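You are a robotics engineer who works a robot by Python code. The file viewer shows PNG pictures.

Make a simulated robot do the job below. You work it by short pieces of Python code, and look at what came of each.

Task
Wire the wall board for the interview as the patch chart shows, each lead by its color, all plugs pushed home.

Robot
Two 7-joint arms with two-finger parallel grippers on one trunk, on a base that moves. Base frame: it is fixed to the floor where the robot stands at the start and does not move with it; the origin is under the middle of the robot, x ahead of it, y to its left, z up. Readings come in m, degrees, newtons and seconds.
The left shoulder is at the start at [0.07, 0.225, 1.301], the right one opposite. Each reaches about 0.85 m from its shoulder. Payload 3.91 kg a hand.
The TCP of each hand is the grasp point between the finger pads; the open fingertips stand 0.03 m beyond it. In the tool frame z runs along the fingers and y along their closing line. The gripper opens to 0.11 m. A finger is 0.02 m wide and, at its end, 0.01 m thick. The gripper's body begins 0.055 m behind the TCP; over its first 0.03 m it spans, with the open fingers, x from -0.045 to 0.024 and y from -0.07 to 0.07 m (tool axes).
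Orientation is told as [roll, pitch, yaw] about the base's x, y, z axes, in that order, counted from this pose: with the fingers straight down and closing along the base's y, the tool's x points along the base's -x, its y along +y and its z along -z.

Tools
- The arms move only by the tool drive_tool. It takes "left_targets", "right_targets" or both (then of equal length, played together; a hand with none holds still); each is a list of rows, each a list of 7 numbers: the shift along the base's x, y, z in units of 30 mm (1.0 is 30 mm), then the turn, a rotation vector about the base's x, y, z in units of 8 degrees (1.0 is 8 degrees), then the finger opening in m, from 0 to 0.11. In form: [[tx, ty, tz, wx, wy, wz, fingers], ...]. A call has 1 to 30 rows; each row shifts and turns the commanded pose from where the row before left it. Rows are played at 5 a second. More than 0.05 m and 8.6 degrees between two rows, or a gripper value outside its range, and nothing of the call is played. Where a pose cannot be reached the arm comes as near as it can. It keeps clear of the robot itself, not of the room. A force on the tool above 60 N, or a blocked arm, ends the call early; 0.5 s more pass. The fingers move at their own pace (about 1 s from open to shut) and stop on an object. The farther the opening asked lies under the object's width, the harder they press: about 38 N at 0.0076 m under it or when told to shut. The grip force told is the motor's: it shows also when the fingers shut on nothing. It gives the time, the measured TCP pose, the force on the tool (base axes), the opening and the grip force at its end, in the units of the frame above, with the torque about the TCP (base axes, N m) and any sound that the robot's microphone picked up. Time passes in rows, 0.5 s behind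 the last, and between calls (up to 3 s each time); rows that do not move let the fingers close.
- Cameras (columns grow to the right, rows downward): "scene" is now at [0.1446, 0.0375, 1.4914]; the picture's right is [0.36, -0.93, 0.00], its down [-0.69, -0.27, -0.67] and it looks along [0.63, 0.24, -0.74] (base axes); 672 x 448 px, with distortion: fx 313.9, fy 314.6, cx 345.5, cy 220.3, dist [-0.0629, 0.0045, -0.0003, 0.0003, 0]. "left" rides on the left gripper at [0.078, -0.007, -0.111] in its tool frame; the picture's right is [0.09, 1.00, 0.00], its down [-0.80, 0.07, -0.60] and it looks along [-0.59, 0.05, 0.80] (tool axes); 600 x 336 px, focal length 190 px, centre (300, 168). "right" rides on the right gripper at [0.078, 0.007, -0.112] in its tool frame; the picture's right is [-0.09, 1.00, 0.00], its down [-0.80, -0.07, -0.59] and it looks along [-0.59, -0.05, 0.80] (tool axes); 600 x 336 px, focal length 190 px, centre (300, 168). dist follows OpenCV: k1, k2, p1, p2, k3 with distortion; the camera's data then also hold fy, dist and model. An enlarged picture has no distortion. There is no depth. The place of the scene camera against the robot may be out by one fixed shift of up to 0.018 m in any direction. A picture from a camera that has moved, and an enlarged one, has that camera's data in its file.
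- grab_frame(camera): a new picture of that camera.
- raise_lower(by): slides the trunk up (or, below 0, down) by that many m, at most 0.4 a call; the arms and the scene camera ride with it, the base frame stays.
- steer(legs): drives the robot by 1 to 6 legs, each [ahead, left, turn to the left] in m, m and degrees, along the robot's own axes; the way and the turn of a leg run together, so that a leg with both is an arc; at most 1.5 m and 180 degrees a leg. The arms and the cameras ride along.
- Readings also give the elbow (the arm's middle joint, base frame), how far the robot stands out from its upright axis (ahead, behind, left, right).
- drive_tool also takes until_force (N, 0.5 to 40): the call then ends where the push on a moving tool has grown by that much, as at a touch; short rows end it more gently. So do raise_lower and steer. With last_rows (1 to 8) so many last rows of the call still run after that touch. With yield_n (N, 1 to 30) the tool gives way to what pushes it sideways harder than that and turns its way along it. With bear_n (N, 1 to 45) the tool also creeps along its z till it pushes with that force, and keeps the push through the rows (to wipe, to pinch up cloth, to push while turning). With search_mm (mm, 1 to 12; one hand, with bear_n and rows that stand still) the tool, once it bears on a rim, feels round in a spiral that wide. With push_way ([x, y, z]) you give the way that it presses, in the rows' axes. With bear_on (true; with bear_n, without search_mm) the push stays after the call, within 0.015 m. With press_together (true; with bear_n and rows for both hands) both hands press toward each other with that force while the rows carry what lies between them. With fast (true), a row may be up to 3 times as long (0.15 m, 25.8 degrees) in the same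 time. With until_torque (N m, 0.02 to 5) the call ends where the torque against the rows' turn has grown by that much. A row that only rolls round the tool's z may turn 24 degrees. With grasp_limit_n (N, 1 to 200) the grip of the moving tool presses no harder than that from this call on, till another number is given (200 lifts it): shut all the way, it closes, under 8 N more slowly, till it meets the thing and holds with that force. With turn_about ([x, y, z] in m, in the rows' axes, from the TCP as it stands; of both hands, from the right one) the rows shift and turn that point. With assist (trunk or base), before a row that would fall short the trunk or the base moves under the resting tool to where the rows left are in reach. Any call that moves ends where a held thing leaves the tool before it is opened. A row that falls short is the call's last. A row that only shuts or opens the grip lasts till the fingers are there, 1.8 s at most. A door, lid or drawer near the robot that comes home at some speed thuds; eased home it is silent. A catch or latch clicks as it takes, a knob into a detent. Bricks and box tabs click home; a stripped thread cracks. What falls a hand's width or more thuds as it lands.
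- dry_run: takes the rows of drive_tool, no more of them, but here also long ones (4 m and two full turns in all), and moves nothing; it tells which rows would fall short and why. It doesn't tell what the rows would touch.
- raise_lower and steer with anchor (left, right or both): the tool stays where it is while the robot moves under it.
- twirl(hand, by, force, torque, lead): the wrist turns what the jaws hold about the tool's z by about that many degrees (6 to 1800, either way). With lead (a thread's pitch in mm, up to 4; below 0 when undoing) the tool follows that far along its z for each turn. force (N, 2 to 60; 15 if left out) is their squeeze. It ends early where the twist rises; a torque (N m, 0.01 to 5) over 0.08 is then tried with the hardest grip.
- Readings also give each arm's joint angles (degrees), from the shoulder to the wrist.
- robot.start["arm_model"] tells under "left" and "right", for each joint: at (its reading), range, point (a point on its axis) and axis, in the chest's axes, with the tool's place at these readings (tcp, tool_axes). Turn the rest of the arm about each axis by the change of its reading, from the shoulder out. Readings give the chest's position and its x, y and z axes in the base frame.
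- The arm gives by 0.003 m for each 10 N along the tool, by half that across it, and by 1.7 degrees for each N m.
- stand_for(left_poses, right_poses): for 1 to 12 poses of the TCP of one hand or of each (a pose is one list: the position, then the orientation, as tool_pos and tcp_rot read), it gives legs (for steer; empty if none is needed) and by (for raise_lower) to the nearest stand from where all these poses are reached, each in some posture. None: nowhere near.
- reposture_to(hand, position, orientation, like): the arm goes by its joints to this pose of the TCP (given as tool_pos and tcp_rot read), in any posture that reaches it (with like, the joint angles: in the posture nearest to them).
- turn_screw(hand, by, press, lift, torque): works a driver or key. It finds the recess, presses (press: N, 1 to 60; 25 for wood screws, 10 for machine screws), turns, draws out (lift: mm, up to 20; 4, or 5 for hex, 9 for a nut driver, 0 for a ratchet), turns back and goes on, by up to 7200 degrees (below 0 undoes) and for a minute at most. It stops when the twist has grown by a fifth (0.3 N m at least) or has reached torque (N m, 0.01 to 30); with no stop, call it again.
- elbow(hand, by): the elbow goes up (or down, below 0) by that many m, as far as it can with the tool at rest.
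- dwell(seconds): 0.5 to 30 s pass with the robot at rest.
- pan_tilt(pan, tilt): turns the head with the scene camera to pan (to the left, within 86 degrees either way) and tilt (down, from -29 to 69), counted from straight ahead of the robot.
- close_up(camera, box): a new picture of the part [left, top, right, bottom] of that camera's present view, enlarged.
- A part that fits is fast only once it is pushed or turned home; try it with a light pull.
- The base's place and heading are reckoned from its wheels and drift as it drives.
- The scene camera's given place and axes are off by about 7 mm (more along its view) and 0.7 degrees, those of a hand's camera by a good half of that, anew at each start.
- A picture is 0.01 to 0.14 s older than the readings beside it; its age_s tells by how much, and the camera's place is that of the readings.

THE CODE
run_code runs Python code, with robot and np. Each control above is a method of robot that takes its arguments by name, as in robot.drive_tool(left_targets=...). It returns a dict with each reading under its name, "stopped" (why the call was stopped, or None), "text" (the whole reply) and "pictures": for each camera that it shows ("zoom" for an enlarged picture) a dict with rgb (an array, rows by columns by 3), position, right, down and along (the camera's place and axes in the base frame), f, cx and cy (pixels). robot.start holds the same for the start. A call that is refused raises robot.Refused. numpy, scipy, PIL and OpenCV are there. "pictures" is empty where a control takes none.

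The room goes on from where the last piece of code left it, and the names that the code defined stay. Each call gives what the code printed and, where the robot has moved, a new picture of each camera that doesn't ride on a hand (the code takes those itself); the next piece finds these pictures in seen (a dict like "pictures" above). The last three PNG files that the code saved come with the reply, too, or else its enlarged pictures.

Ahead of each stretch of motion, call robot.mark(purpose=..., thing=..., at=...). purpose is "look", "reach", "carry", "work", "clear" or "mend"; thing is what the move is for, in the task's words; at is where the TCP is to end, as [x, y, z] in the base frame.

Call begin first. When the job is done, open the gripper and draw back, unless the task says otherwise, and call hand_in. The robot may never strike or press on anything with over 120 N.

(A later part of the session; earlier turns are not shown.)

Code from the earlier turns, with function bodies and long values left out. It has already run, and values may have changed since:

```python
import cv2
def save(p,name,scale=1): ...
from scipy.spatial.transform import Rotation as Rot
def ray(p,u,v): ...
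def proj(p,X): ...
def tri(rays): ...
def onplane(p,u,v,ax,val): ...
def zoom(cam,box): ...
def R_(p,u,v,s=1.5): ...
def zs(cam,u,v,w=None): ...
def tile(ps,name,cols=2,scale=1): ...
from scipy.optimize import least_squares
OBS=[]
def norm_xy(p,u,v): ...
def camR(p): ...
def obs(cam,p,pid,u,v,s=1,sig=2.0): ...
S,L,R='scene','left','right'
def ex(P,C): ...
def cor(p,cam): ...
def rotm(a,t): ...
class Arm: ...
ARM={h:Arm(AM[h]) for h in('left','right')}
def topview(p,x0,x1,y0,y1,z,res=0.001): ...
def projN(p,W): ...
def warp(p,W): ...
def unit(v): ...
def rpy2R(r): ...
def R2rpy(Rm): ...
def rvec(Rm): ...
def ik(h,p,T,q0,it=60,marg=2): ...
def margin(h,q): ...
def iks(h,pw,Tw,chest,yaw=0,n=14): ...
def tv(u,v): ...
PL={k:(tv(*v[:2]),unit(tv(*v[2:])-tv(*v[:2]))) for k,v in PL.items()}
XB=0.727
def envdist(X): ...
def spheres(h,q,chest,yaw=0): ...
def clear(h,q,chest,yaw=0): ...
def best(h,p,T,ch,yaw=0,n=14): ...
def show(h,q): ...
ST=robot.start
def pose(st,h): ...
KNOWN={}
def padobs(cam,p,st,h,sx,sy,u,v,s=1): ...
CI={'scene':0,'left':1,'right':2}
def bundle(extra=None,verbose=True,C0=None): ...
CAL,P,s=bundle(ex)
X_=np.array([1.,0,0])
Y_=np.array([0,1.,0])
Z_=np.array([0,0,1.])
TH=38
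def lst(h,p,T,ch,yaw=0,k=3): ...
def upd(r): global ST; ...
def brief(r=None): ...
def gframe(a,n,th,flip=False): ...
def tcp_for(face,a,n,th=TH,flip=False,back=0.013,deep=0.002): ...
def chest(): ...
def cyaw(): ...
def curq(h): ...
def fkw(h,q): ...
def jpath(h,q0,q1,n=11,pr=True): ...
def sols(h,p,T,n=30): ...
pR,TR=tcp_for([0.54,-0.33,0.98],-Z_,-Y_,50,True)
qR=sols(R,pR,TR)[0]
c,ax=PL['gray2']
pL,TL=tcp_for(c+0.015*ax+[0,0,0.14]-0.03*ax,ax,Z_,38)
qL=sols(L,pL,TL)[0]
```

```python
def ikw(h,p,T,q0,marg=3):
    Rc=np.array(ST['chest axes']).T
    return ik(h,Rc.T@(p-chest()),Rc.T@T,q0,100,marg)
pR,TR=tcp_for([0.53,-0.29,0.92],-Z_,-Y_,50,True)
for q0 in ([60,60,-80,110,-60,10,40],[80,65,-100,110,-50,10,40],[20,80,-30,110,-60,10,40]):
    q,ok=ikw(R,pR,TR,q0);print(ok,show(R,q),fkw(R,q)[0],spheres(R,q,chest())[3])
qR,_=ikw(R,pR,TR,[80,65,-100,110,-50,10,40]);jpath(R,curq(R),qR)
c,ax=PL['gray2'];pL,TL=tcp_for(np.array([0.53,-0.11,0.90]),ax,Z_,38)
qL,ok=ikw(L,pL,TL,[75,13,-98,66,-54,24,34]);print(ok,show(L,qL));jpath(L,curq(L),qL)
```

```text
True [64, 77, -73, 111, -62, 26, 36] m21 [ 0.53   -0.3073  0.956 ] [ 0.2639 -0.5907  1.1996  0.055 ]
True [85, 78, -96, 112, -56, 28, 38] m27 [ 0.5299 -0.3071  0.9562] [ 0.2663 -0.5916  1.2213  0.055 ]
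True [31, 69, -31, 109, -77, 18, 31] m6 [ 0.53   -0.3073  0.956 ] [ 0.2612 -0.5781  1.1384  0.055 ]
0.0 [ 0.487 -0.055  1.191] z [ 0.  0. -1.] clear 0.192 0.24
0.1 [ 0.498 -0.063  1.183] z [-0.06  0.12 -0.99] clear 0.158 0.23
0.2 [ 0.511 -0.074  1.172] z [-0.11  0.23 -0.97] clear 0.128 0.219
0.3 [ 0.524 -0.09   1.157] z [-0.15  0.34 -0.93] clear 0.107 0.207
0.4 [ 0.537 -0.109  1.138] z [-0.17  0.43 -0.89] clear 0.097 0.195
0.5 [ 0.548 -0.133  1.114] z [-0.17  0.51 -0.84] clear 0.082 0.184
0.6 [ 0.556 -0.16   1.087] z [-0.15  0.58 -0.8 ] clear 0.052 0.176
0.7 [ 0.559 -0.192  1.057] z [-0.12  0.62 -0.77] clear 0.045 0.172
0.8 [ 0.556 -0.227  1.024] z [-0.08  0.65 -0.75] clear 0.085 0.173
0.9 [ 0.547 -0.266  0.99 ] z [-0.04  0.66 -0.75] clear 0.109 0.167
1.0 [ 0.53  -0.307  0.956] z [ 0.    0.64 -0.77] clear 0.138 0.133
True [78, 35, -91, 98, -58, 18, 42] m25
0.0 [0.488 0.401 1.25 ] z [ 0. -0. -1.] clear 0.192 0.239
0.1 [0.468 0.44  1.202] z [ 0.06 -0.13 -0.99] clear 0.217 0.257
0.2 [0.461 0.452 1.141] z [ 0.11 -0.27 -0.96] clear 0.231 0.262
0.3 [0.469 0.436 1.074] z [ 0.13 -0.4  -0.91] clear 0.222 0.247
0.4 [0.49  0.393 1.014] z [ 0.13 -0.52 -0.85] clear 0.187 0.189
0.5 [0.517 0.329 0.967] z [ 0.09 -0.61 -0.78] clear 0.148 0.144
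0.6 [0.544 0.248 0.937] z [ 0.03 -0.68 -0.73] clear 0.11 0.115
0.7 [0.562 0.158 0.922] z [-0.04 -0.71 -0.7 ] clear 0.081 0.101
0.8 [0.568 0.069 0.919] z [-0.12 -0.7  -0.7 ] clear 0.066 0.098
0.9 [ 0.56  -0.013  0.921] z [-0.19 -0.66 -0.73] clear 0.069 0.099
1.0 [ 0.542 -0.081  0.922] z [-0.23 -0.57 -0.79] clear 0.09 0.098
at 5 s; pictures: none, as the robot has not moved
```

```python
def repost(h,p,T,like=None):
    kw={} if like is None else {'like':[float(x) for x in like]}
    return upd(robot.reposture_to(hand=h,position=[float(x) for x in p],orientation=[float(x) for x in R2rpy(T)],**kw))
robot.mark(purpose='reach',thing="gray lead's second plug",at=[float(x) for x in pR])
repost(R,pR,TR,qR);brief()
print(pR,R2rpy(TR))
```

```text
t 9.8 stopped None base [0.1167, -0.0792, -0.1] chest [0.1198, -0.078, 1.231]
  left [0.4909, 0.402, 1.2481] [-0.1, 0.1, -0.2] F [0.4, -0.8, 0.5] w 0.1098 0.1 q [1, 146, -5, 92, -84, 56, 92]
  right [0.5299, -0.3066, 0.9562] [0.1, -40.1, 89.7] F [0.6, 0.8, 1.0] w 0.1102 0.1 q [84, 79, -95, 112, -57, 28, 38]
[ 0.53   -0.3073  0.956 ] [  0. -40.  90.]
at 10 s; pictures: scene
```

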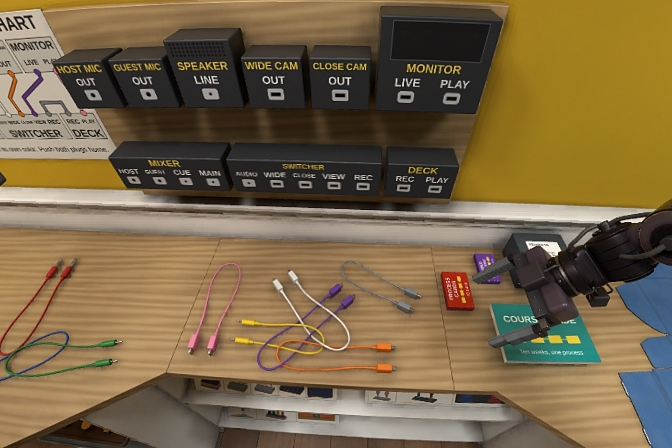

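```python
import os
SC=seen['scene'];s1=cor(SC,S)
SOCKPX=dict(hostmic=(94,94),guestmic=(150,94),spk=(210,94),wcam=(275,94),ccam=(340,95),live=(405,97),mplay=(452,98),host=(134,179),guest=(160,180),cue=(186,181),main=(213,182),audio=(249,183),wide=(276,184),close=(305,185),view=(334,186),rec=(363,187),drec=(403,188),dplay=(436,189))
SOCK={k:onplane(s1,*v,0,XB) for k,v in SOCKPX.items()}
def zat(cam,full,X,w=None):
    u,v=proj(cor(full,cam),X)
    W,H=(672,448) if cam==S else (600,336)
    w=w or (112 if cam==S else 100);h=w*H/W
    if not(0<=u<W and 0<=v<H): return None
    u=np.clip(u,w/2,W-w/2);v=np.clip(v,h/2,H-h/2)
    return zs(cam,u,v,w)
def rect(p,c,e1,e2,half=(0.02,0.015),res=0.0001):
    us=np.arange(-half[0],half[0]+res/2,res);vs=np.arange(-half[1],half[1]+res/2,res);U,V=np.meshgrid(us,vs)
    return warp(p,np.array(c)+U[...,None]*np.array(e1)+V[...,None]*np.array(e2))
ZS1={k:zat(S,SC,v,84) for k,v in SOCK.items()}
tile([rect(cor(ZS1[k],S),SOCK[k],-Y_,-Z_,(0.02,0.015),0.0002) for k in SOCK],'a.png',6)
rr=robot.grab_frame(camera='right')['pictures']['right'];save(rr,'b.png',1.5)
for k,v in SOCK.items():print(k,v)
```

```text
hostmic [0.727  0.3717 1.217 ]
guestmic [0.727  0.2723 1.2155]
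spk [0.727  0.1716 1.2149]
wcam [0.727  0.0676 1.2154]
ccam [ 0.727  -0.0328  1.2154]
live [ 0.727  -0.1314  1.2149]
mplay [ 0.727  -0.2023  1.2158]
host [0.727  0.3873 1.0394]
guest [0.727  0.3311 1.0385]
cue [0.727  0.2762 1.0376]
main [0.727  0.2204 1.0369]
audio [0.727  0.1475 1.0369]
wide [0.727  0.094  1.0364]
close [0.727  0.0373 1.0361]
view [ 0.727  -0.0188  1.0359]
rec [ 0.727  -0.0745  1.0358]
drec [ 0.727  -0.1507  1.0367]
dplay [ 0.727  -0.2135  1.0372]
at 10 s; pictures: a.png, b.png
```

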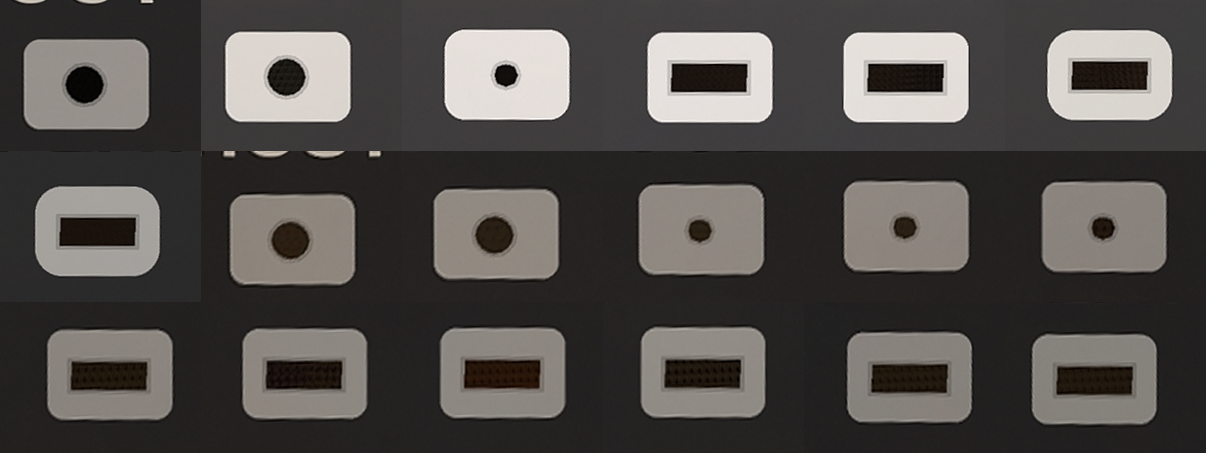

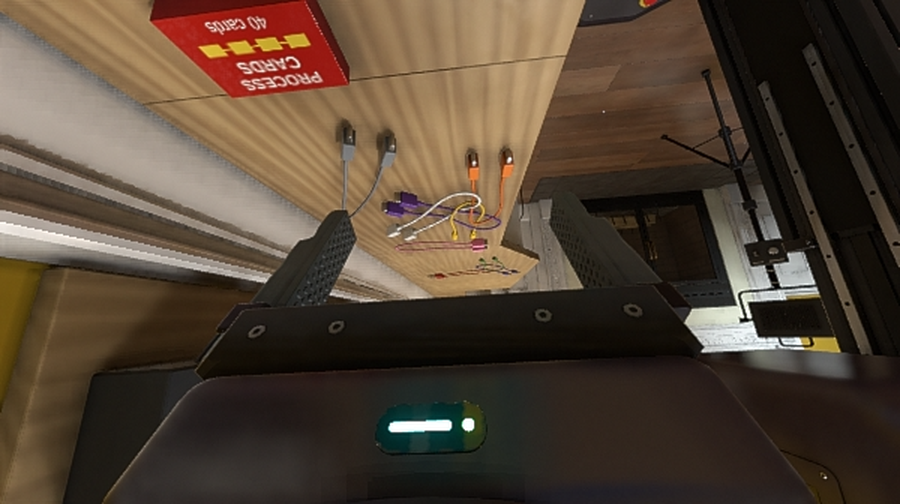

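```python
from scipy import ndimage as ndi
def find_plate(p,guess,half=(0.022,0.017),res=0.0001,dbg=None):
    im=rect(p,guess,-Y_,-Z_,half,res);g=cv2.GaussianBlur(im.astype(np.float32).mean(2),(0,0),1.0)
    t,_=cv2.threshold(g.astype(np.uint8),0,255,cv2.THRESH_OTSU)
    lab,n=ndi.label(g>t);best=None
    for i in range(1,n+1):
        m=ndi.binary_fill_holes(lab==i);A=m.sum()*res*res
        if best is None or A>best[0]:best=(A,m)
    A,m=best;v,u=ndi.center_of_mass(m);vs,us=np.nonzero(m)
    X=np.array(guess)-Y_*(u*res-half[0])-Z_*(v*res-half[1])
    return X,(round(A*1e6),round((us.max()-us.min())*res*1e3,1),round((vs.max()-vs.min())*res*1e3,1))
SRAY={}
for k in SOCK:
    p=cor(ZS1[k],S);X,info=find_plate(p,SOCK[k]);SOCK[k]=X;SRAY[k]=(p['position'],unit(X-p['position']));print(k,X,info)
    obs(S,ZS1[k],k+'@1',*proj(p,X),sig=1.0)
robot.mark(purpose='reach',thing='gray lead',at=[float(x) for x in pL])
repost(L,pL,TL,qL);brief()
ll=robot.grab_frame(camera='left')['pictures']['left'];save(ll,'b.png',1.5)
```

```text
hostmic [0.727  0.3745 1.2152] (441, np.float64(24.9), np.float64(17.9))
guestmic [0.727  0.275  1.2152] (441, np.float64(25.0), np.float64(17.9))
spk [0.727  0.1707 1.2151] (435, np.float64(24.9), np.float64(17.9))
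wcam [0.727  0.0663 1.215 ] (441, np.float64(25.0), np.float64(18.0))
ccam [ 0.727  -0.0331  1.215 ] (439, np.float64(25.0), np.float64(17.9))
live [ 0.727  -0.1322  1.2149] (424, np.float64(24.9), np.float64(17.9))
mplay [ 0.727  -0.2017  1.2149] (422, np.float64(24.8), np.float64(17.9))
host [0.727  0.3891 1.0368] (438, np.float64(25.0), np.float64(18.0))
guest [0.727  0.3323 1.0369] (439, np.float64(24.9), np.float64(18.0))
cue [0.727  0.2767 1.037 ] (438, np.float64(25.0), np.float64(18.0))
main [0.727  0.2201 1.0369] (438, np.float64(24.9), np.float64(17.9))
audio [0.727  0.1478 1.0368] (437, np.float64(24.8), np.float64(18.0))
wide [0.727  0.0921 1.0369] (441, np.float64(25.0), np.float64(18.0))
close [0.727  0.0366 1.0369] (437, np.float64(24.8), np.float64(17.9))
view [ 0.727  -0.0189  1.0368] (440, np.float64(24.9), np.float64(18.0))
rec [ 0.727  -0.0744  1.0368] (438, np.float64(24.8), np.float64(18.0))
drec [ 0.727  -0.1517  1.0368] (437, np.float64(24.8), np.float64(17.9))
dplay [ 0.727  -0.2112  1.0368] (437, np.float64(24.9), np.float64(17.9))
t 14.8 stopped None base [0.1167, -0.0792, -0.1] chest [0.1207, -0.0775, 1.2323]
  left [0.5412, -0.0815, 0.9216] [-0.1, -37.8, -111.7] F [-0.3, -0.9, 0.1] w 0.1098 0.2 q [79, 36, -92, 99, -57, 18, 43]
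  right [0.53, -0.3083, 0.9549] [0.2, -40.2, 89.7] F [-0.1, 0.3, 0.6] w 0.1102 0.1 q [81, 79, -91, 113, -58, 27, 38]
at 15 s; pictures: scene, b.png
```

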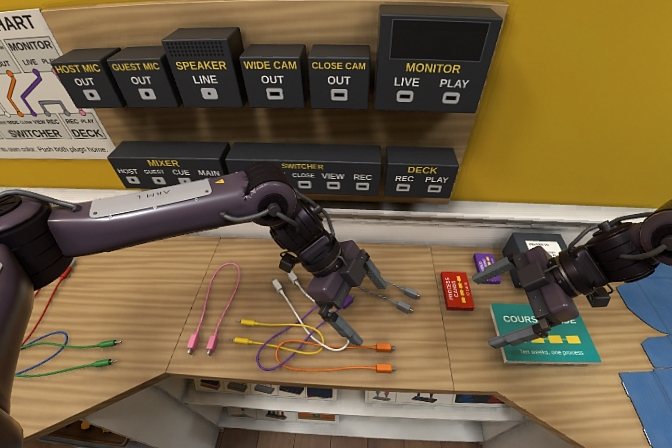

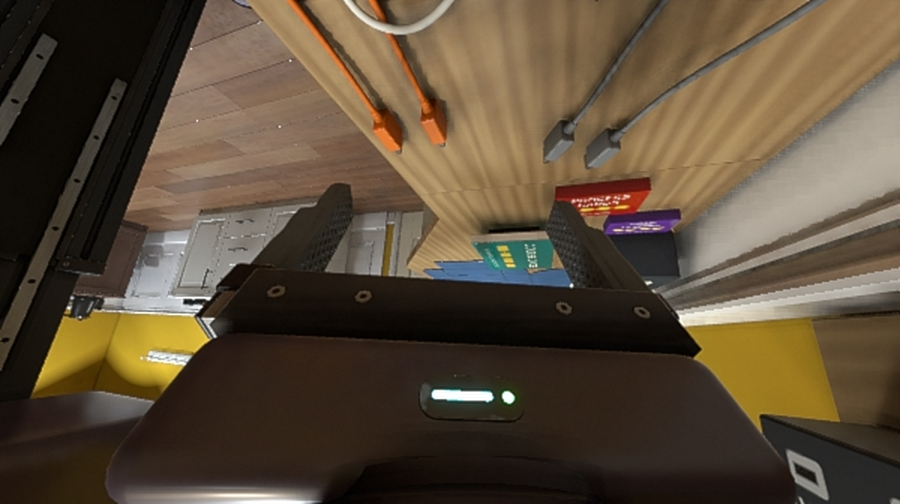

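```python
FULL={}
def grab(cams=(S,L,R)):
    for c in cams: FULL[c]=robot.grab_frame(camera=c)['pictures'][c]
def views(X,cams=(S,L,R),w=None):
    out={}
    for c in cams:
        z=zat(c,FULL[c],X,(w or {}).get(c))
        if z is not None: out[c]=z
    return out
def boxpts(face,a,wdir,dims):
    a=unit(a);w=unit(np.array(wdir)-a*(a@np.array(wdir,float)));t=np.cross(a,w);E=[]
    for (a0,a1,W,Tk) in dims:
        c=[face+a*s+w*W/2*i+t*Tk/2*j for s in(a0,a1) for i,j in((1,1),(1,-1),(-1,-1),(-1,1))]
        for i in range(4):E+=[(c[i],c[(i+1)%4]),(c[4+i],c[4+(i+1)%4]),(c[i],c[4+i])]
    return E
FLAT=[(-0.030,0,0.020,0.011),(0,0.010,0.014,0.0045)]
def draw(p,cam,E,col=(0,255,0),im=None):
    q=cor(p,cam);im=p['rgb'].copy() if im is None else im
    for A_,B_ in E:
        u=proj(q,A_);v=proj(q,B_);cv2.line(im,tuple(int(x*16) for x in u),tuple(int(x*16) for x in v),col,1,cv2.LINE_AA,4)
    return im
grab()
c,ax=PL['gray2'];V=views(c,w={S:60,L:80,R:80})
E=boxpts(np.r_[(c+0.015*ax)[:2],0.81],ax,Z_,FLAT)
tile([V[S],draw(V[S],S,E),V[L],draw(V[L],L,E),V[R],draw(V[R],R,E)],'a.png')
```

```text
at 15 s; pictures: a.png
```

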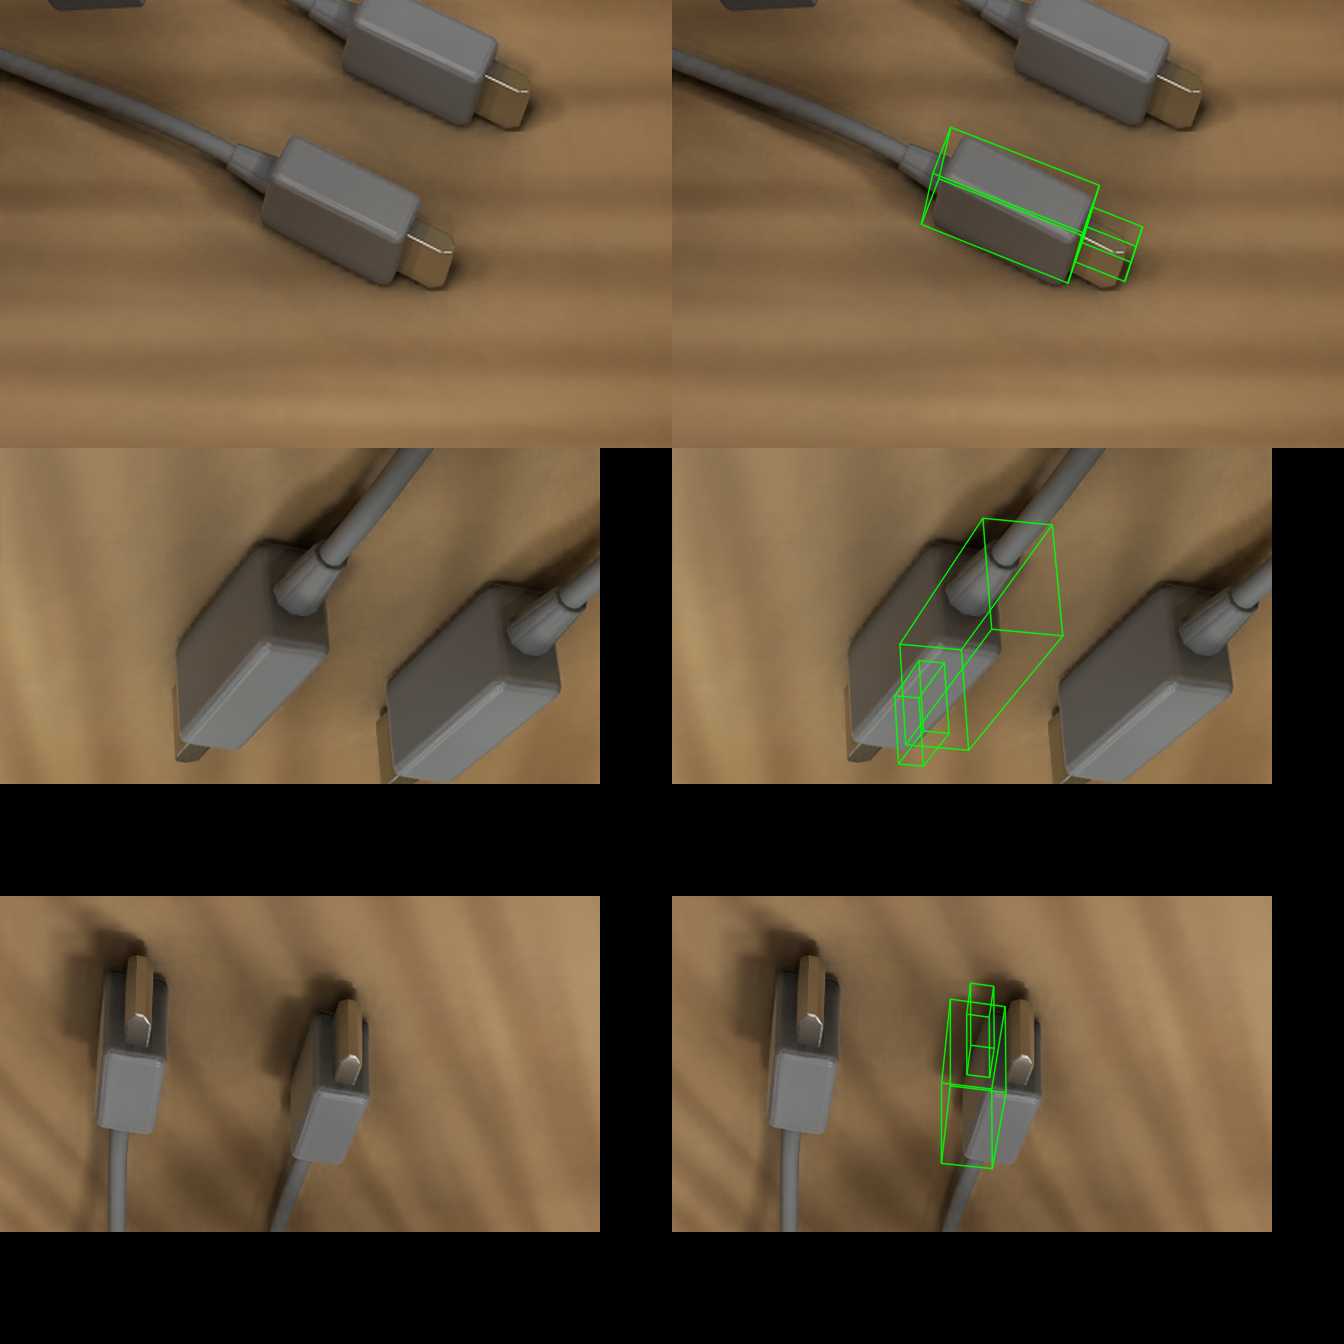

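```python
VG=V
for pid,l_ in {'g2rf':[(S,295,134),(L,330,200),(R,292,263)],'g2rn':[(S,275,178),(L,271,192),(R,345,270)],'g2ff':[(S,421,195),(L,238,303),(R,318,191)],'g2fn':[(S,405,234),(L,180,294),(R,369,200)],
  'g1ff':[(S,499,39),(R,107,153)],'g1fn':[(S,482,78),(R,166,159)],'g1rn':[(L,503,232),(R,154,239)],'g1rf':[(L,562,238),(R,97,232)]}.items():
    for c_,u,v in l_: obs(c_,VG[c_],pid+'@1',u,v,sig=2.5)
def padX(st,h,sx,sy): pp,T=pose(st,h);return pp+T@[0.0095*sx,sy*st[h+'_grip_width']/2,0.03]
ZP=[];ims=[]
for h in(L,R):
    for sy in(-1,1):
        z=zat(S,FULL[S],(padX(ST,h,1,sy)+padX(ST,h,-1,sy))/2,70);ZP.append(z)
        im=z['rgb'].copy()
        for sx,col in((1,(0,255,0)),(-1,(255,0,0))):
            u=proj(cor(z,S),padX(ST,h,sx,sy));cv2.circle(im,(int(u[0]),int(u[1])),2,col,-1);print(h,sx,sy,u.round())
        ims.append(im)
tile(ims,'a.png')
```

```text
left 1 -1 [300. 215.]
left -1 -1 [378. 223.]
left 1 1 [296. 221.]
left -1 1 [371. 218.]
right 1 -1 [363. 239.]
right -1 -1 [307. 201.]
right 1 1 [356. 237.]
right -1 1 [296. 204.]
at 15 s; pictures: a.png
```

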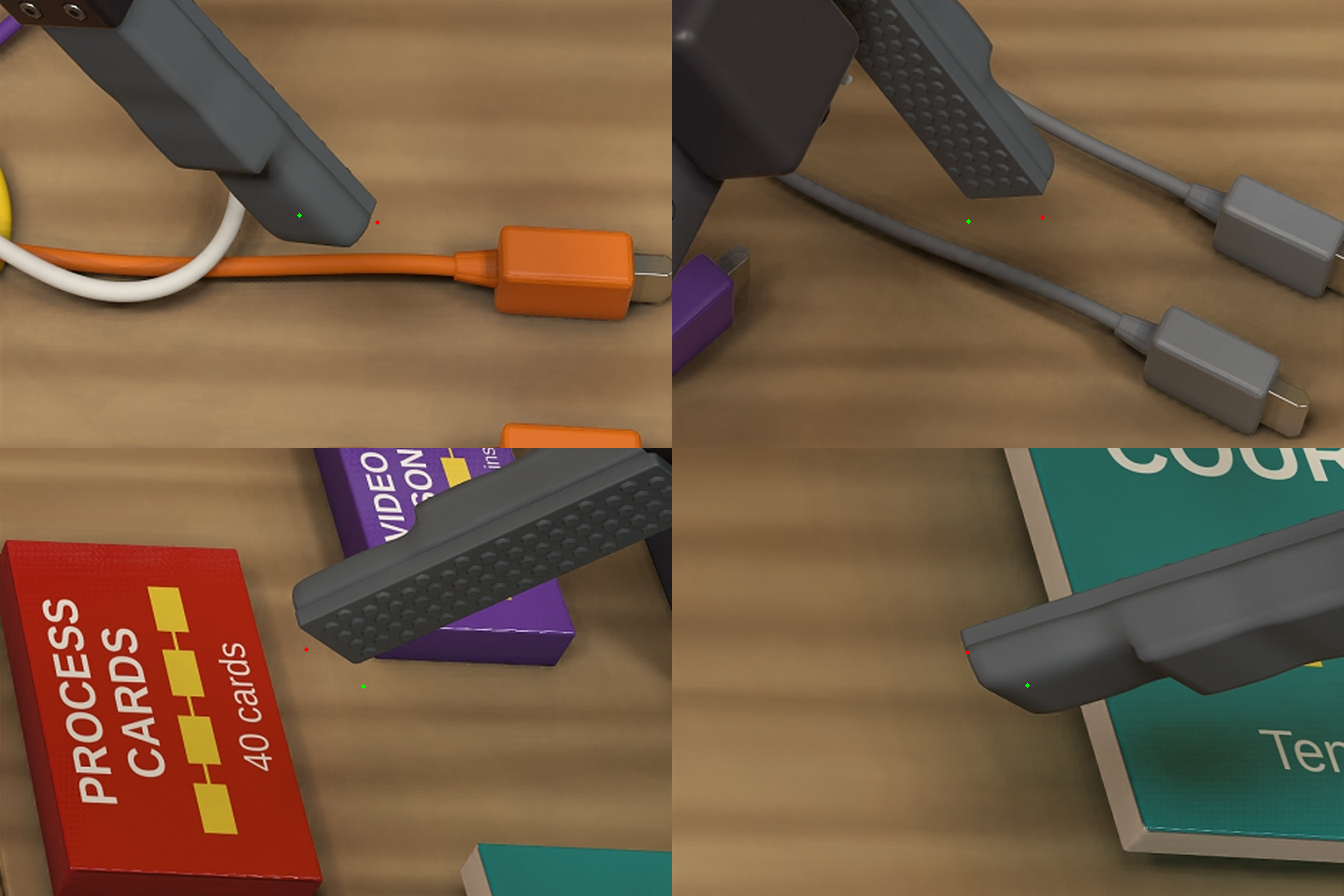

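```python
def padobs(cam,p,st,h,sx,sy,u,v,s=1):
    pid=f"pad_{h}_{sx}_{sy}_{st['time_s']}";KNOWN[pid]=padX(st,h,sx,sy);obs(cam,p,pid,u,v,s)
for k in list(KNOWN):
    _,h,sx,sy,t=k.split('_');KNOWN[k]=padX(robot.start,h,int(sx),int(sy))
padobs(S,ZP[0],ST,L,-1,-1,377,203);padobs(S,ZP[1],ST,L,1,1,298,198);padobs(S,ZP[1],ST,L,-1,1,372,195)
padobs(S,ZP[2],ST,R,1,-1,358,215);padobs(S,ZP[2],ST,R,-1,-1,298,178);padobs(S,ZP[3],ST,R,-1,1,288,184)
SH=np.zeros(3)
def bundle(extra=None,verbose=True):
    global CAL,SH
    cnt={}
    for o in OBS: cnt[o[4]]=cnt.get(o[4],0)+1
    ids=[k for k in cnt if cnt[k]>1 or k in KNOWN]; O=[o for o in OBS if o[4] in ids]
    X0=[KNOWN[k] if k in KNOWN else tri([(o[1],unit(o[2]@np.r_[o[3],1])) for o in O if o[4]==k])[0] for k in ids]
    ci=np.array([CI[o[0]] for o in O]);pos=np.array([o[1] for o in O]);Rm=np.array([o[2] for o in O]);xy=np.array([o[3] for o in O]);pi=np.array([ids.index(o[4]) for o in O]);sg=np.array([o[5] for o in O])
    kn=[i for i,k in enumerate(ids) if k in KNOWN];KX=np.array([KNOWN[ids[i]] for i in kn])
    def res(x):
        C=x[:18].reshape(3,6);sh=x[18:21];X=x[21:].reshape(-1,3)
        Rs=Rot.from_rotvec(C[:,3:]).as_matrix()
        d=np.einsum('nji,nj->ni',Rm,X[pi]-pos-(ci==0)[:,None]*sh)-C[ci,:3];d=np.einsum('nji,nj->ni',Rs[ci],d)
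        r=[((d[:,:2]/d[:,2:]-xy)/sg[:,None]).ravel(),C[0,:3]/0.005,sh/0.008,C[0,3:]/0.008,C[1:,:3].ravel()/0.003,C[1:,3:].ravel()/0.005,(X[kn]-KX).ravel()/0.0005]
        if extra: r.append(np.array(extra(dict(zip(ids,X)),C)))
        return np.concatenate(r)
    s=least_squares(res,np.r_[CAL.ravel(),SH,np.ravel(X0)],x_scale=0.001,loss='soft_l1',f_scale=2)
    CAL=s.x[:18].reshape(3,6);SH=s.x[18:21];P=dict(zip(ids,s.x[21:].reshape(-1,3)))
    if verbose:
        print('rms',np.sqrt(np.mean(s.fun**2)));print(CAL,SH)
        rr=s.fun[:2*len(O)].reshape(-1,2)
        for o,e in zip(O,rr):
            if np.abs(e).max()>2: print('  big',o[0],o[4],e.round(1))
    return P
def cor(p,cam):
    c=CAL[CI[cam]]; Rm=camR(p); R2=Rm@Rot.from_rotvec(c[3:]).as_matrix()
    q=dict(p); q['position']=np.array(p['position'])+Rm@c[:3]+(SH if cam==S else 0); q['right'],q['down'],q['along']=R2.T; return q
P=bundle(ex)
for k,v in P.items():print(k,v,(v-KNOWN[k]) if k in KNOWN else '')
for k in SOCK:
    p=cor(ZS1[k],S);print(k,*find_plate(p,SOCK[k]))
```

```text
rms 0.5292696271710515
[[ 0.0003  0.0014 -0.0014 -0.0048 -0.0054  0.0018]
 [-0.004   0.0056  0.0021  0.0038  0.0068  0.0063]
 [ 0.0009 -0.0004  0.0042  0.0141 -0.0057  0.0006]] [-0.0047  0.0051 -0.0004]
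g1 [0.4818 0.4127 0.8019] 
g2 [0.4428 0.4022 0.8018] 
r1 [0.6717 0.6901 0.8091] 
r2 [0.6749 0.6502 0.8088] 
r1c [0.6088 0.6906 0.8047] 
r2c [0.612  0.6505 0.8039] 
b1 [0.344  0.7509 0.806 ] 
b2 [0.3113 0.7269 0.8053] 
y1 [0.5449 0.1862 0.8018] 
y2 [0.5053 0.189  0.8019] 
card1 [ 0.6918 -0.266   0.8054] 
card2 [ 0.6011 -0.3249  0.805 ] 
vid1 [ 0.7515 -0.3584  0.8034] 
vid2 [ 0.674  -0.4041  0.8033] 
book [ 0.6012 -0.3544  0.8243] 
deck_play [ 0.7279 -0.2099  1.027 ] 
pad_left_1_-1_0.0 [0.3659 0.4259 1.2873] [ 0.0002 -0.0001  0.0001]
pad_left_-1_-1_0.0 [0.3846 0.426  1.2872] [-0. -0.  0.]
pad_left_1_1_0.0 [0.366  0.5364 1.2871] [0.0001 0.0006 0.0001]
pad_left_-1_1_0.0 [0.3848 0.5364 1.2873] [-0.      0.0006  0.0003]
pad_right_1_-1_0.0 [ 0.3647 -0.0292  1.2293] [-0.     -0.0002 -0.0001]
pad_right_-1_-1_0.0 [ 0.3836 -0.029   1.2294] [-0.0001 -0.     -0.    ]
pad_right_1_1_0.0 [0.3647 0.0816 1.2293] [0.     0.0004 0.0001]
pad_right_-1_1_0.0 [0.3834 0.0814 1.2291] [-0.0003  0.0002 -0.0001]
g2rf@1 [ 0.6078 -0.1635  0.8188] 
g2rn@1 [ 0.5984 -0.1589  0.8189] 
g2ff@1 [ 0.5954 -0.1874  0.819 ] 
g2fn@1 [ 0.5862 -0.1831  0.8191] 
g1ff@1 [ 0.631  -0.2059  0.8186] 
g1fn@1 [ 0.6216 -0.2015  0.8183] 
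g1rn@1 [ 0.634  -0.1771  0.8192] 
g1rf@1 [ 0.6435 -0.1817  0.8189] 
pad_left_-1_-1_14.8 [ 0.48   -0.0851  0.9036] [-0.0005  0.0001 -0.0002]
pad_left_1_1_14.8 [ 0.5883 -0.1122  0.8921] [ 0.0001 -0.0002  0.0001]
pad_left_-1_1_14.8 [ 0.5826 -0.1261  0.9037] [ 0.0001 -0.0002  0.0001]
pad_right_1_-1_14.8 [ 0.5852 -0.2963  0.9257] [0.0001 0.0001 0.    ]
pad_right_-1_-1_14.8 [ 0.5853 -0.2813  0.9379] [ 0.0002  0.0005 -0.0001]
pad_right_-1_1_14.8 [ 0.4744 -0.2814  0.938 ] [-0.0005  0.0001 -0.0002]
hostmic [0.727  0.3752 1.2144] (446, np.float64(25.1), np.float64(18.1))
guestmic [0.727  0.2753 1.214 ] (446, np.float64(25.1), np.float64(18.1))
spk [0.727  0.1706 1.2135] (441, np.float64(25.1), np.float64(18.1))
wcam [0.727  0.0657 1.2131] (446, np.float64(25.1), np.float64(18.1))
ccam [ 0.727  -0.0341  1.2127] (445, np.float64(25.1), np.float64(18.1))
live [ 0.727  -0.1336  1.2123] (428, np.float64(25.0), np.float64(18.1))
mplay [ 0.727  -0.2033  1.212 ] (427, np.float64(24.9), np.float64(18.1))
host [0.727  0.3922 1.0339] (449, np.float64(25.3), np.float64(18.3))
guest [0.727  0.335  1.0339] (448, np.float64(25.2), np.float64(18.3))
cue [0.727  0.2788 1.0337] (448, np.float64(25.2), np.float64(18.3))
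main [0.727  0.2219 1.0334] (447, np.float64(25.1), np.float64(18.2))
audio [0.727  0.149  1.0331] (447, np.float64(25.0), np.float64(18.3))
wide [0.727  0.0929 1.0329] (449, np.float64(25.2), np.float64(18.2))
close [0.727  0.037  1.0327] (447, np.float64(25.1), np.float64(18.2))
view [ 0.727  -0.019   1.0324] (449, np.float64(25.2), np.float64(18.2))
rec [ 0.727  -0.0749  1.0322] (447, np.float64(25.0), np.float64(18.3))
drec [ 0.727  -0.1528  1.0319] (447, np.float64(25.0), np.float64(18.2))
dplay [ 0.727  -0.2128  1.0317] (446, np.float64(25.1), np.float64(18.3))
at 15 s; pictures: none, as the robot has not moved
```

```python
def plan(h,wps,w=None,n=None,step=0.036,ang=7.5,blend=0.03,start=None,wfrac=(0,1)):
    """wps: list of (p,T) -> dense poses; returns rows"""
    p0,T0=start or pose(ST,h);W=[(p0,T0)]+[(np.array(p,float),T) for p,T in wps]
    Ps=[];Qs=[]
    for (pa,Ta),(pb,Tb) in zip(W[:-1],W[1:]):
        rv=rvec(Tb@Ta.T);d=max(np.linalg.norm(pb-pa)/step,np.degrees(np.linalg.norm(rv))/ang);m=max(2,int(np.ceil(d*20)))
        for t in np.arange(m)/m: Ps.append(pa+(pb-pa)*t);Qs.append(Rot.from_matrix(Rot.from_rotvec(rv*t).as_matrix()@Ta).as_quat())
    Ps.append(W[-1][0]);Qs.append(Rot.from_matrix(W[-1][1]).as_quat());Ps=np.array(Ps);Qs=np.array(Qs)
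    for i in range(1,len(Qs)):
        if Qs[i]@Qs[i-1]<0:Qs[i]*=-1
    if len(W)>2 and blend>0:
        sg=blend/step*20/2;k=min(int(4*sg)+1,len(Ps)-1)
        def sm(A):
            B=np.vstack([2*A[0]-A[k:0:-1],A,2*A[-1]-A[-2:-k-2:-1]]);return ndi.gaussian_filter1d(B,sg,axis=0,mode='nearest')[k:-k]
        e=(Ps[0].copy(),Ps[-1].copy(),Qs[0].copy(),Qs[-1].copy());Ps=sm(Ps);Qs=sm(Qs);Ps[0],Ps[-1],Qs[0],Qs[-1]=e
    Qs/=np.linalg.norm(Qs,axis=1)[:,None];Rs=Rot.from_quat(Qs)
    ds=np.maximum(np.linalg.norm(np.diff(Ps,axis=0),axis=1)/step,np.degrees((Rs[1:]*Rs[:-1].inv()).magnitude())/ang)+1e-9
    s=np.r_[0,np.cumsum(ds)];need=max(2,int(np.ceil(s[-1]+1.5)))
    if n=='count':return need
    n=max(n or 0,need)
    v=np.minimum(1,np.minimum(np.arange(1,n+1),np.arange(n,0,-1))/2.5);u=np.r_[0,np.cumsum(v)]/v.sum()*s[-1]
    P2=np.stack([np.interp(u,s,Ps[:,i]) for i in range(3)],1);Q2=np.stack([np.interp(u,s,Qs[:,i]) for i in range(4)],1);R2=Rot.from_quat(Q2)
    w0=GW[h];w1=w0 if w is None else w
    rows=[]
    for i in range(n):
        f=(i+1)/n;ww=w1 if f>wfrac[0] else w0
        rows.append([float(x) for x in np.r_[(P2[i+1]-P2[i])/0.03,np.degrees((R2[i+1]*R2[i].inv()).as_rotvec())/8,ww]])
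    return rows
GW={L:0.11,R:0.11}
def drive(rows,**kw):
    n=len(next(iter(rows.values())))
    for i in range(0,n,30):
        upd(robot.drive_tool(**{h+'_targets':r[i:i+30] for h,r in rows.items()},**kw))
        for h,r in rows.items():GW[h]=r[min(i+29,n-1)][6]
        if ST['stopped']:break
    return ST
def rows2(spec,**kw):
    n=max(plan(h,v[0],n='count',**kw) for h,v in spec.items())
    return {h:plan(h,v[0],v[1] if len(v)>1 else None,n=n,wfrac=(v[2] if len(v)>2 else 0,1),**kw) for h,v in spec.items()}
def dry(rows):
    n=len(next(iter(rows.values())))
    if n>30:
        def merge(r):
            out=[]
            for i in range(0,len(r),2):
                c=np.array(r[i:i+2]);rv=Rot.identity()
                for x in c: rv=Rot.from_rotvec(np.radians(x[3:6]*8))*rv
                out.append([float(x) for x in np.r_[c[:,:3].sum(0),np.degrees(rv.as_rotvec())/8,c[-1,6]]])
            return out
        rows={h:merge(r) for h,r in rows.items()}
    r=robot.dry_run(**{h+'_targets':r for h,r in rows.items()});print('dry',n,'rows:',r['text']);return r
def mark(p,t,at): robot.mark(purpose=p,thing=t,at=[round(float(x),4) for x in at])
face=np.array([0.5908,-0.1853,0.8095]);ax=unit([-0.0123,-0.0241,0])
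pG,TG=tcp_for(face,ax,Z_,38,back=0.0125,deep=0.001)
rows=rows2({L:([(pG+[0,0,0.055]-0.012*ax,TG),(pG+[0,0,0.024],TG)],0.036)})
dry(rows)
```

```text
dry 6 rows: every row is in reach
at 15 s; pictures: scene
```

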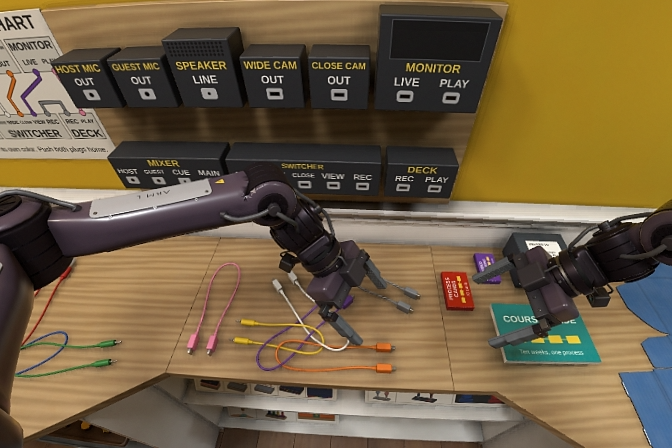

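```python
mark('reach','gray lead',pG)
drive(rows);brief();print(pG+[0,0,0.024])
grab();V=views(face-0.01*ax,w={S:84,L:140,R:100})
FLAT=[(-0.027,0,0.019,0.0104),(0,0.010,0.014,0.0045)]
E=boxpts(face,ax,Z_,FLAT)
tile([draw(V[c],c,E) for c in V],'a.png')
```

```text
t 16.3 stopped None base [0.1167, -0.0792, -0.1] chest [0.1197, -0.0784, 1.2295]
  left [0.606, -0.1564, 0.8565] [0.0, -38.0, -117.1] F [0.0, -0.6, -0.2] w 0.0355 0.0 q [77, 11, -99, 64, -56, 27, 30]
  right [0.53, -0.3082, 0.9551] [0.2, -40.1, 89.8] F [0.1, 0.1, -0.2] w 0.1102 0.0 q [81, 79, -91, 113, -57, 27, 38]
  > left joints allow a turn about the tool's z of: [240.0, -160.0]
[ 0.6049 -0.1577  0.8561]
at 16 s; pictures: scene, a.png
```

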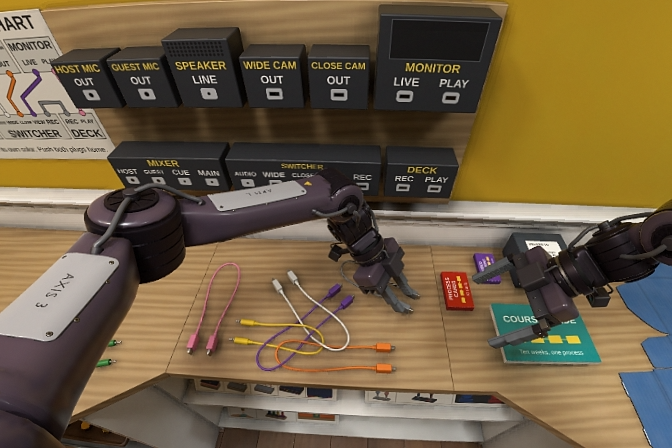

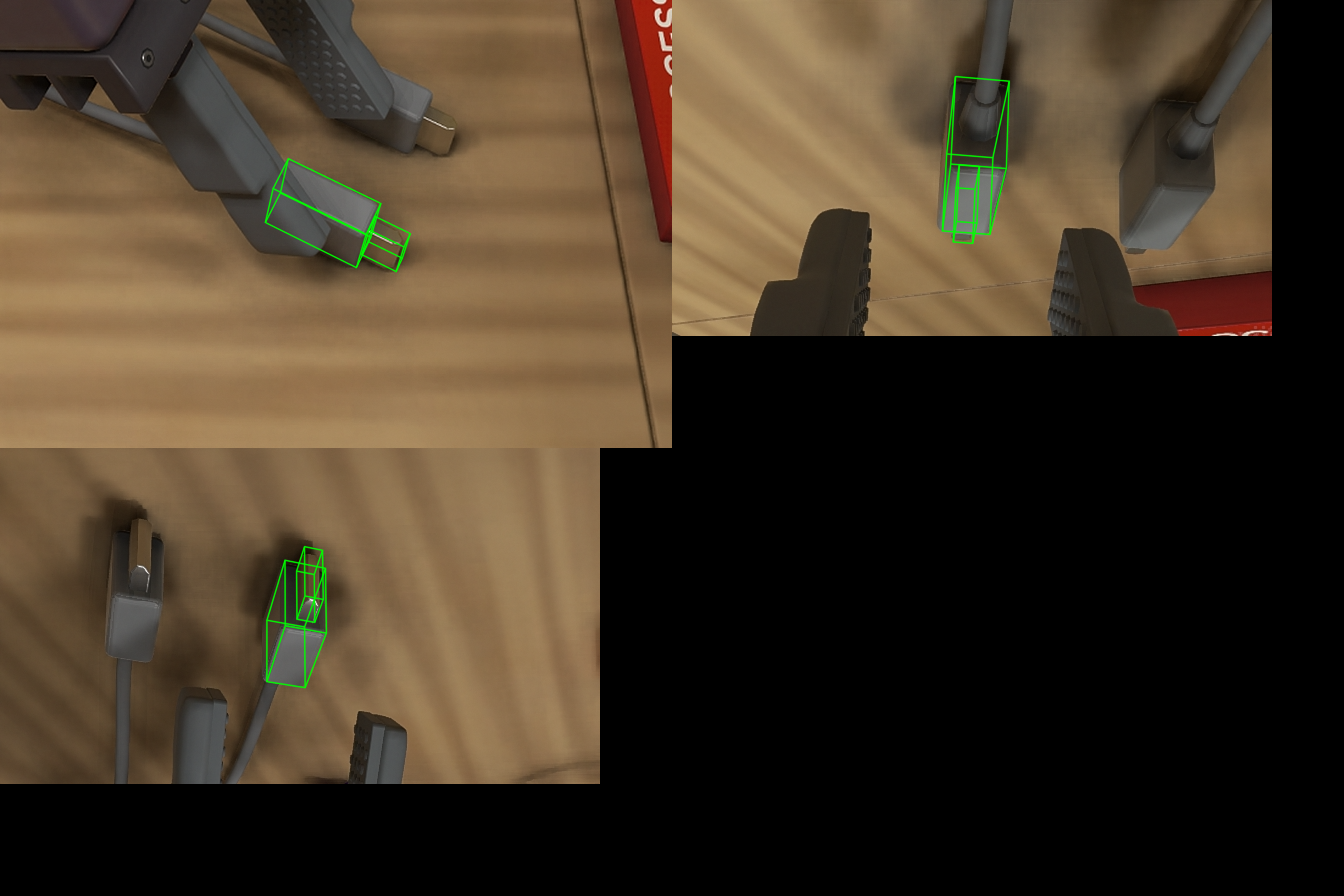

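```python
def hold_rows(h,w,n=1): return [[0,0,0,0,0,0,w]]*n
def simrows(h,rows,pr=3):
    p,T=pose(ST,h);q=curq(h);worst=(9,0);mm=999
    for i,r in enumerate(rows):
        p=p+np.array(r[:3])*0.03;T=Rot.from_rotvec(np.radians(np.array(r[3:6])*8)).as_matrix()@T
        q,ok=ikw(h,p,T,q);c=clear(h,q,chest(),cyaw());worst=min(worst,(c,i));mm=min(mm,margin(h,q))
        if pr and (i%pr==0 or i==len(rows)-1 or not ok): print('  ',i,ok,p.round(3),show(h,q),'clear',round(c,3))
    print(h,'least clearance',np.round(worst,3),'least margin',round(mm),'end',show(h,q))
    return q
rows=plan(L,[(pG,TG)],step=0.012)+hold_rows(L,0.0)
drive({L:rows});brief()
grab();V=views(face-0.01*ax,w={S:84,L:100,R:100})
tile([draw(V[c],c,E) for c in V],'a.png')
pH,TH_=tcp_for([0.64,-0.13,1.25],X_,Y_,38)
def slerp(Ta,Tb,t): return Rot.from_rotvec(rvec(Tb@Ta.T)*t).as_matrix()@Ta
print(np.degrees(np.linalg.norm(rvec(TH_@TG.T))))
rowsL=plan(L,[(pG+[-0.015,0,0.05],TG),(np.array([0.57,-0.14,1.02]),slerp(TG,TH_,0.35)),(pH,TH_)])
simrows(L,rowsL);dry({L:rowsL})
```

```text
t 18.2 stopped None base [0.1167, -0.0792, -0.1] chest [0.1198, -0.0785, 1.2295]
  left [0.605, -0.1583, 0.8325] [-0.1, -38.0, -117.1] F [-0.6, -0.8, 0.5] w 0.0109 38.2 q [75, 10, -101, 61, -54, 27, 28]
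  right [0.53, -0.3083, 0.9549] [0.2, -40.2, 89.8] F [-0.5, 0.0, -0.1] w 0.1102 0.0 q [81, 79, -91, 113, -57, 27, 38]
  > left joints allow a turn about the tool's z of: [240.0, -170.0]
136.66010242595135
   0 True [ 0.601 -0.158  0.846] [76, 11, -100, 63, -55, 27, 29] m28 clear 0.022
   3 True [ 0.584 -0.152  0.925] [75, 22, -88, 78, -58, 28, 44] m26 clear 0.036
   6 True [ 0.574 -0.144  0.99 ] [67, 32, -74, 90, -54, 29, 64] m29 clear 0.048
   9 True [ 0.575 -0.136  1.051] [56, 39, -61, 101, -47, 26, 87] m37 clear 0.06
   12 True [ 0.585 -0.128  1.11 ] [47, 42, -49, 110, -37, 19, 110] m33 clear 0.074
   15 True [ 0.595 -0.12   1.168] [41, 43, -40, 120, -31, 4, 132] m24 clear 0.095
   18 True [ 0.605 -0.112  1.227] [42, 40, -35, 127, -30, -16, 155] m16 clear 0.119
   20 True [ 0.609 -0.108  1.25 ] [45, 37, -34, 129, -33, -26, 166] m6 clear 0.128
left least clearance [0.022 0.   ] least margin 6 end [45, 37, -34, 129, -33, -26, 166] m6
dry 21 rows: every row is in reach
at 18 s; pictures: scene, a.png
```

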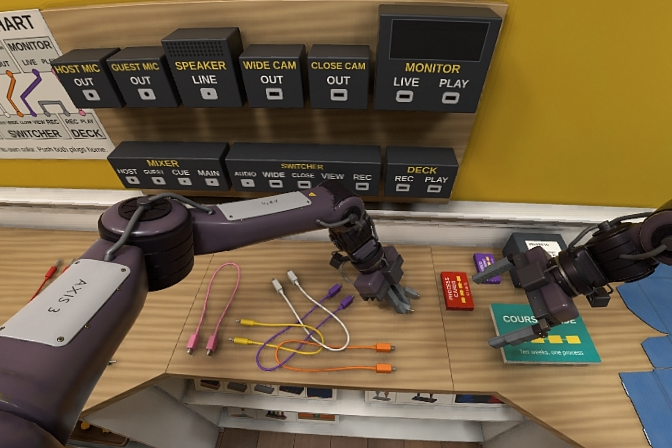

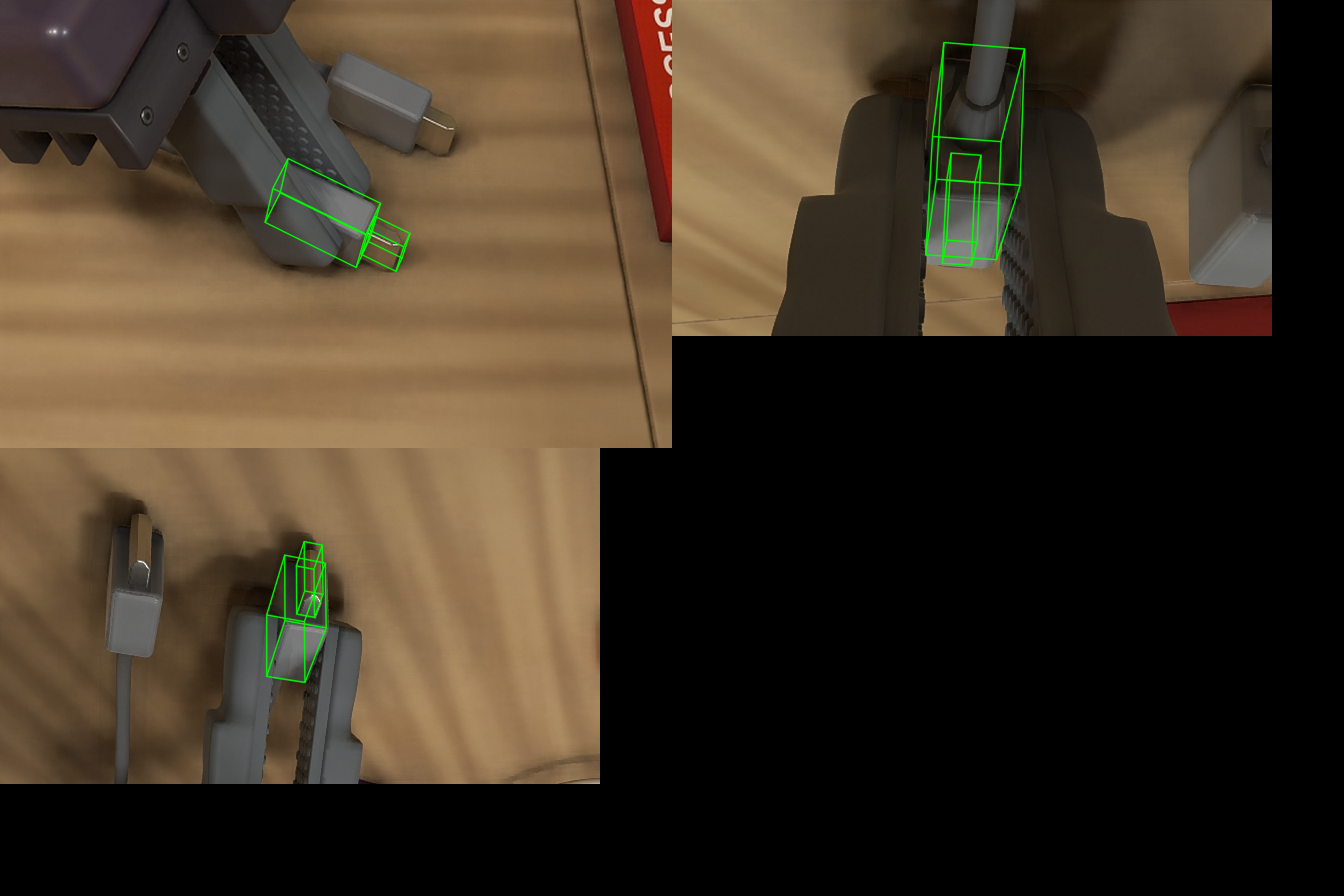

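```python
HELD={}
def set_held(h,face,a,w):
    p,T=pose(ST,h);HELD[h]=(T.T@(np.array(face)-p),T.T@unit(a),T.T@unit(w))
def held(h,st=None):
    p,T=pose(st or ST,h);f,a,w=HELD[h];return p+T@f,T@a,T@w
def tcp_to(h,face,a,w):
    f,at,wt=HELD[h];wt=unit(wt-at*(at@wt));a=unit(a);w=unit(np.array(w)-a*(a@np.array(w,float)))
    T=np.c_[a,w,np.cross(a,w)]@np.c_[at,wt,np.cross(at,wt)].T
    return np.array(face)-T@f,T
set_held(L,face+[0,0,0.0005],ax,Z_);print(HELD[L])
pH,TH_=tcp_to(L,[0.66,-0.13,1.225],X_,Y_)
rowsL=plan(L,[(pG+[-0.015,0,0.05],TG),(np.array([0.575,-0.14,1.02]),slerp(TG,TH_,0.35)),(pH,TH_)])
mark('carry','gray lead',pH)
drive({L:rowsL});brief()
grab();tile([FULL[L],FULL[R]],'a.png')
```

```text
(array([-0.0102, -0.0003,  0.0365]), array([-0.788 ,  0.0021,  0.6157]), array([-0.6157, -0.0014, -0.788 ]))
t 22.8 stopped None base [0.1167, -0.0792, -0.1] chest [0.1205, -0.0788, 1.2304]
  left [0.6283, -0.1074, 1.2229] [-90.0, 0.1, 38.1] F [-0.1, 0.2, -1.1] w 0.0109 38.0 q [41, 37, -35, 126, -29, -24, 159]
  right [0.53, -0.3082, 0.9549] [0.2, -40.2, 89.8] F [0.3, 0.6, 0.8] w 0.1102 0.0 q [81, 79, -91, 113, -57, 27, 38]
  > left joints allow a turn about the tool's z of: [350.0, -30.0]
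at 24 s; pictures: scene, a.png
```

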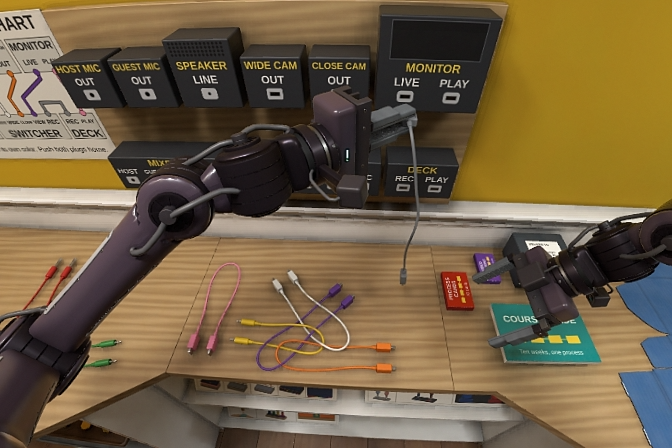

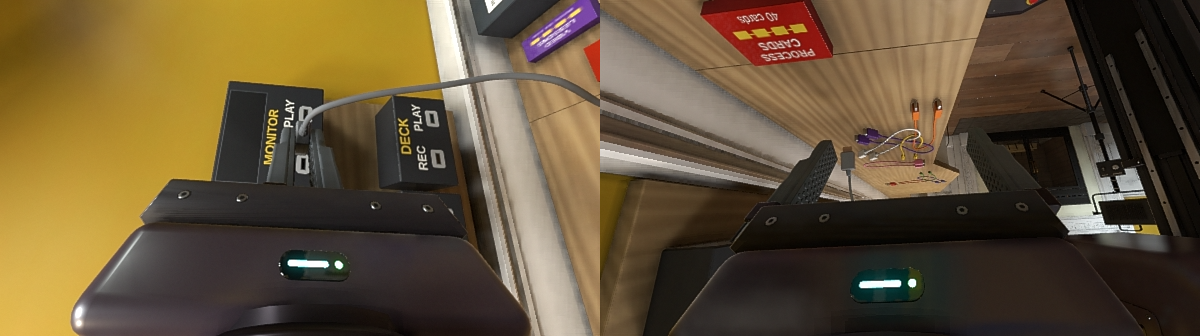

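```python
Xd,e=tri([ray(cor(FULL[S],S),404,275),ray(cor(FULL[R],R),248,160)]);print(Xd,e)
V=views(Xd,(S,R),w={S:60,R:70})
f,a_,w_=held(L);VH=views(f-0.012*a_,(S,L),w={S:84,L:100})
E=boxpts(f,a_,w_,FLAT)
tile([V[S],V[R],draw(VH[S],S,E),draw(VH[L],L,E)],'a.png')
```

```text
[ 0.6172 -0.1631  0.9014] [0.000611788730966388, 0.0006117887309663464]
at 26 s; pictures: a.png
```

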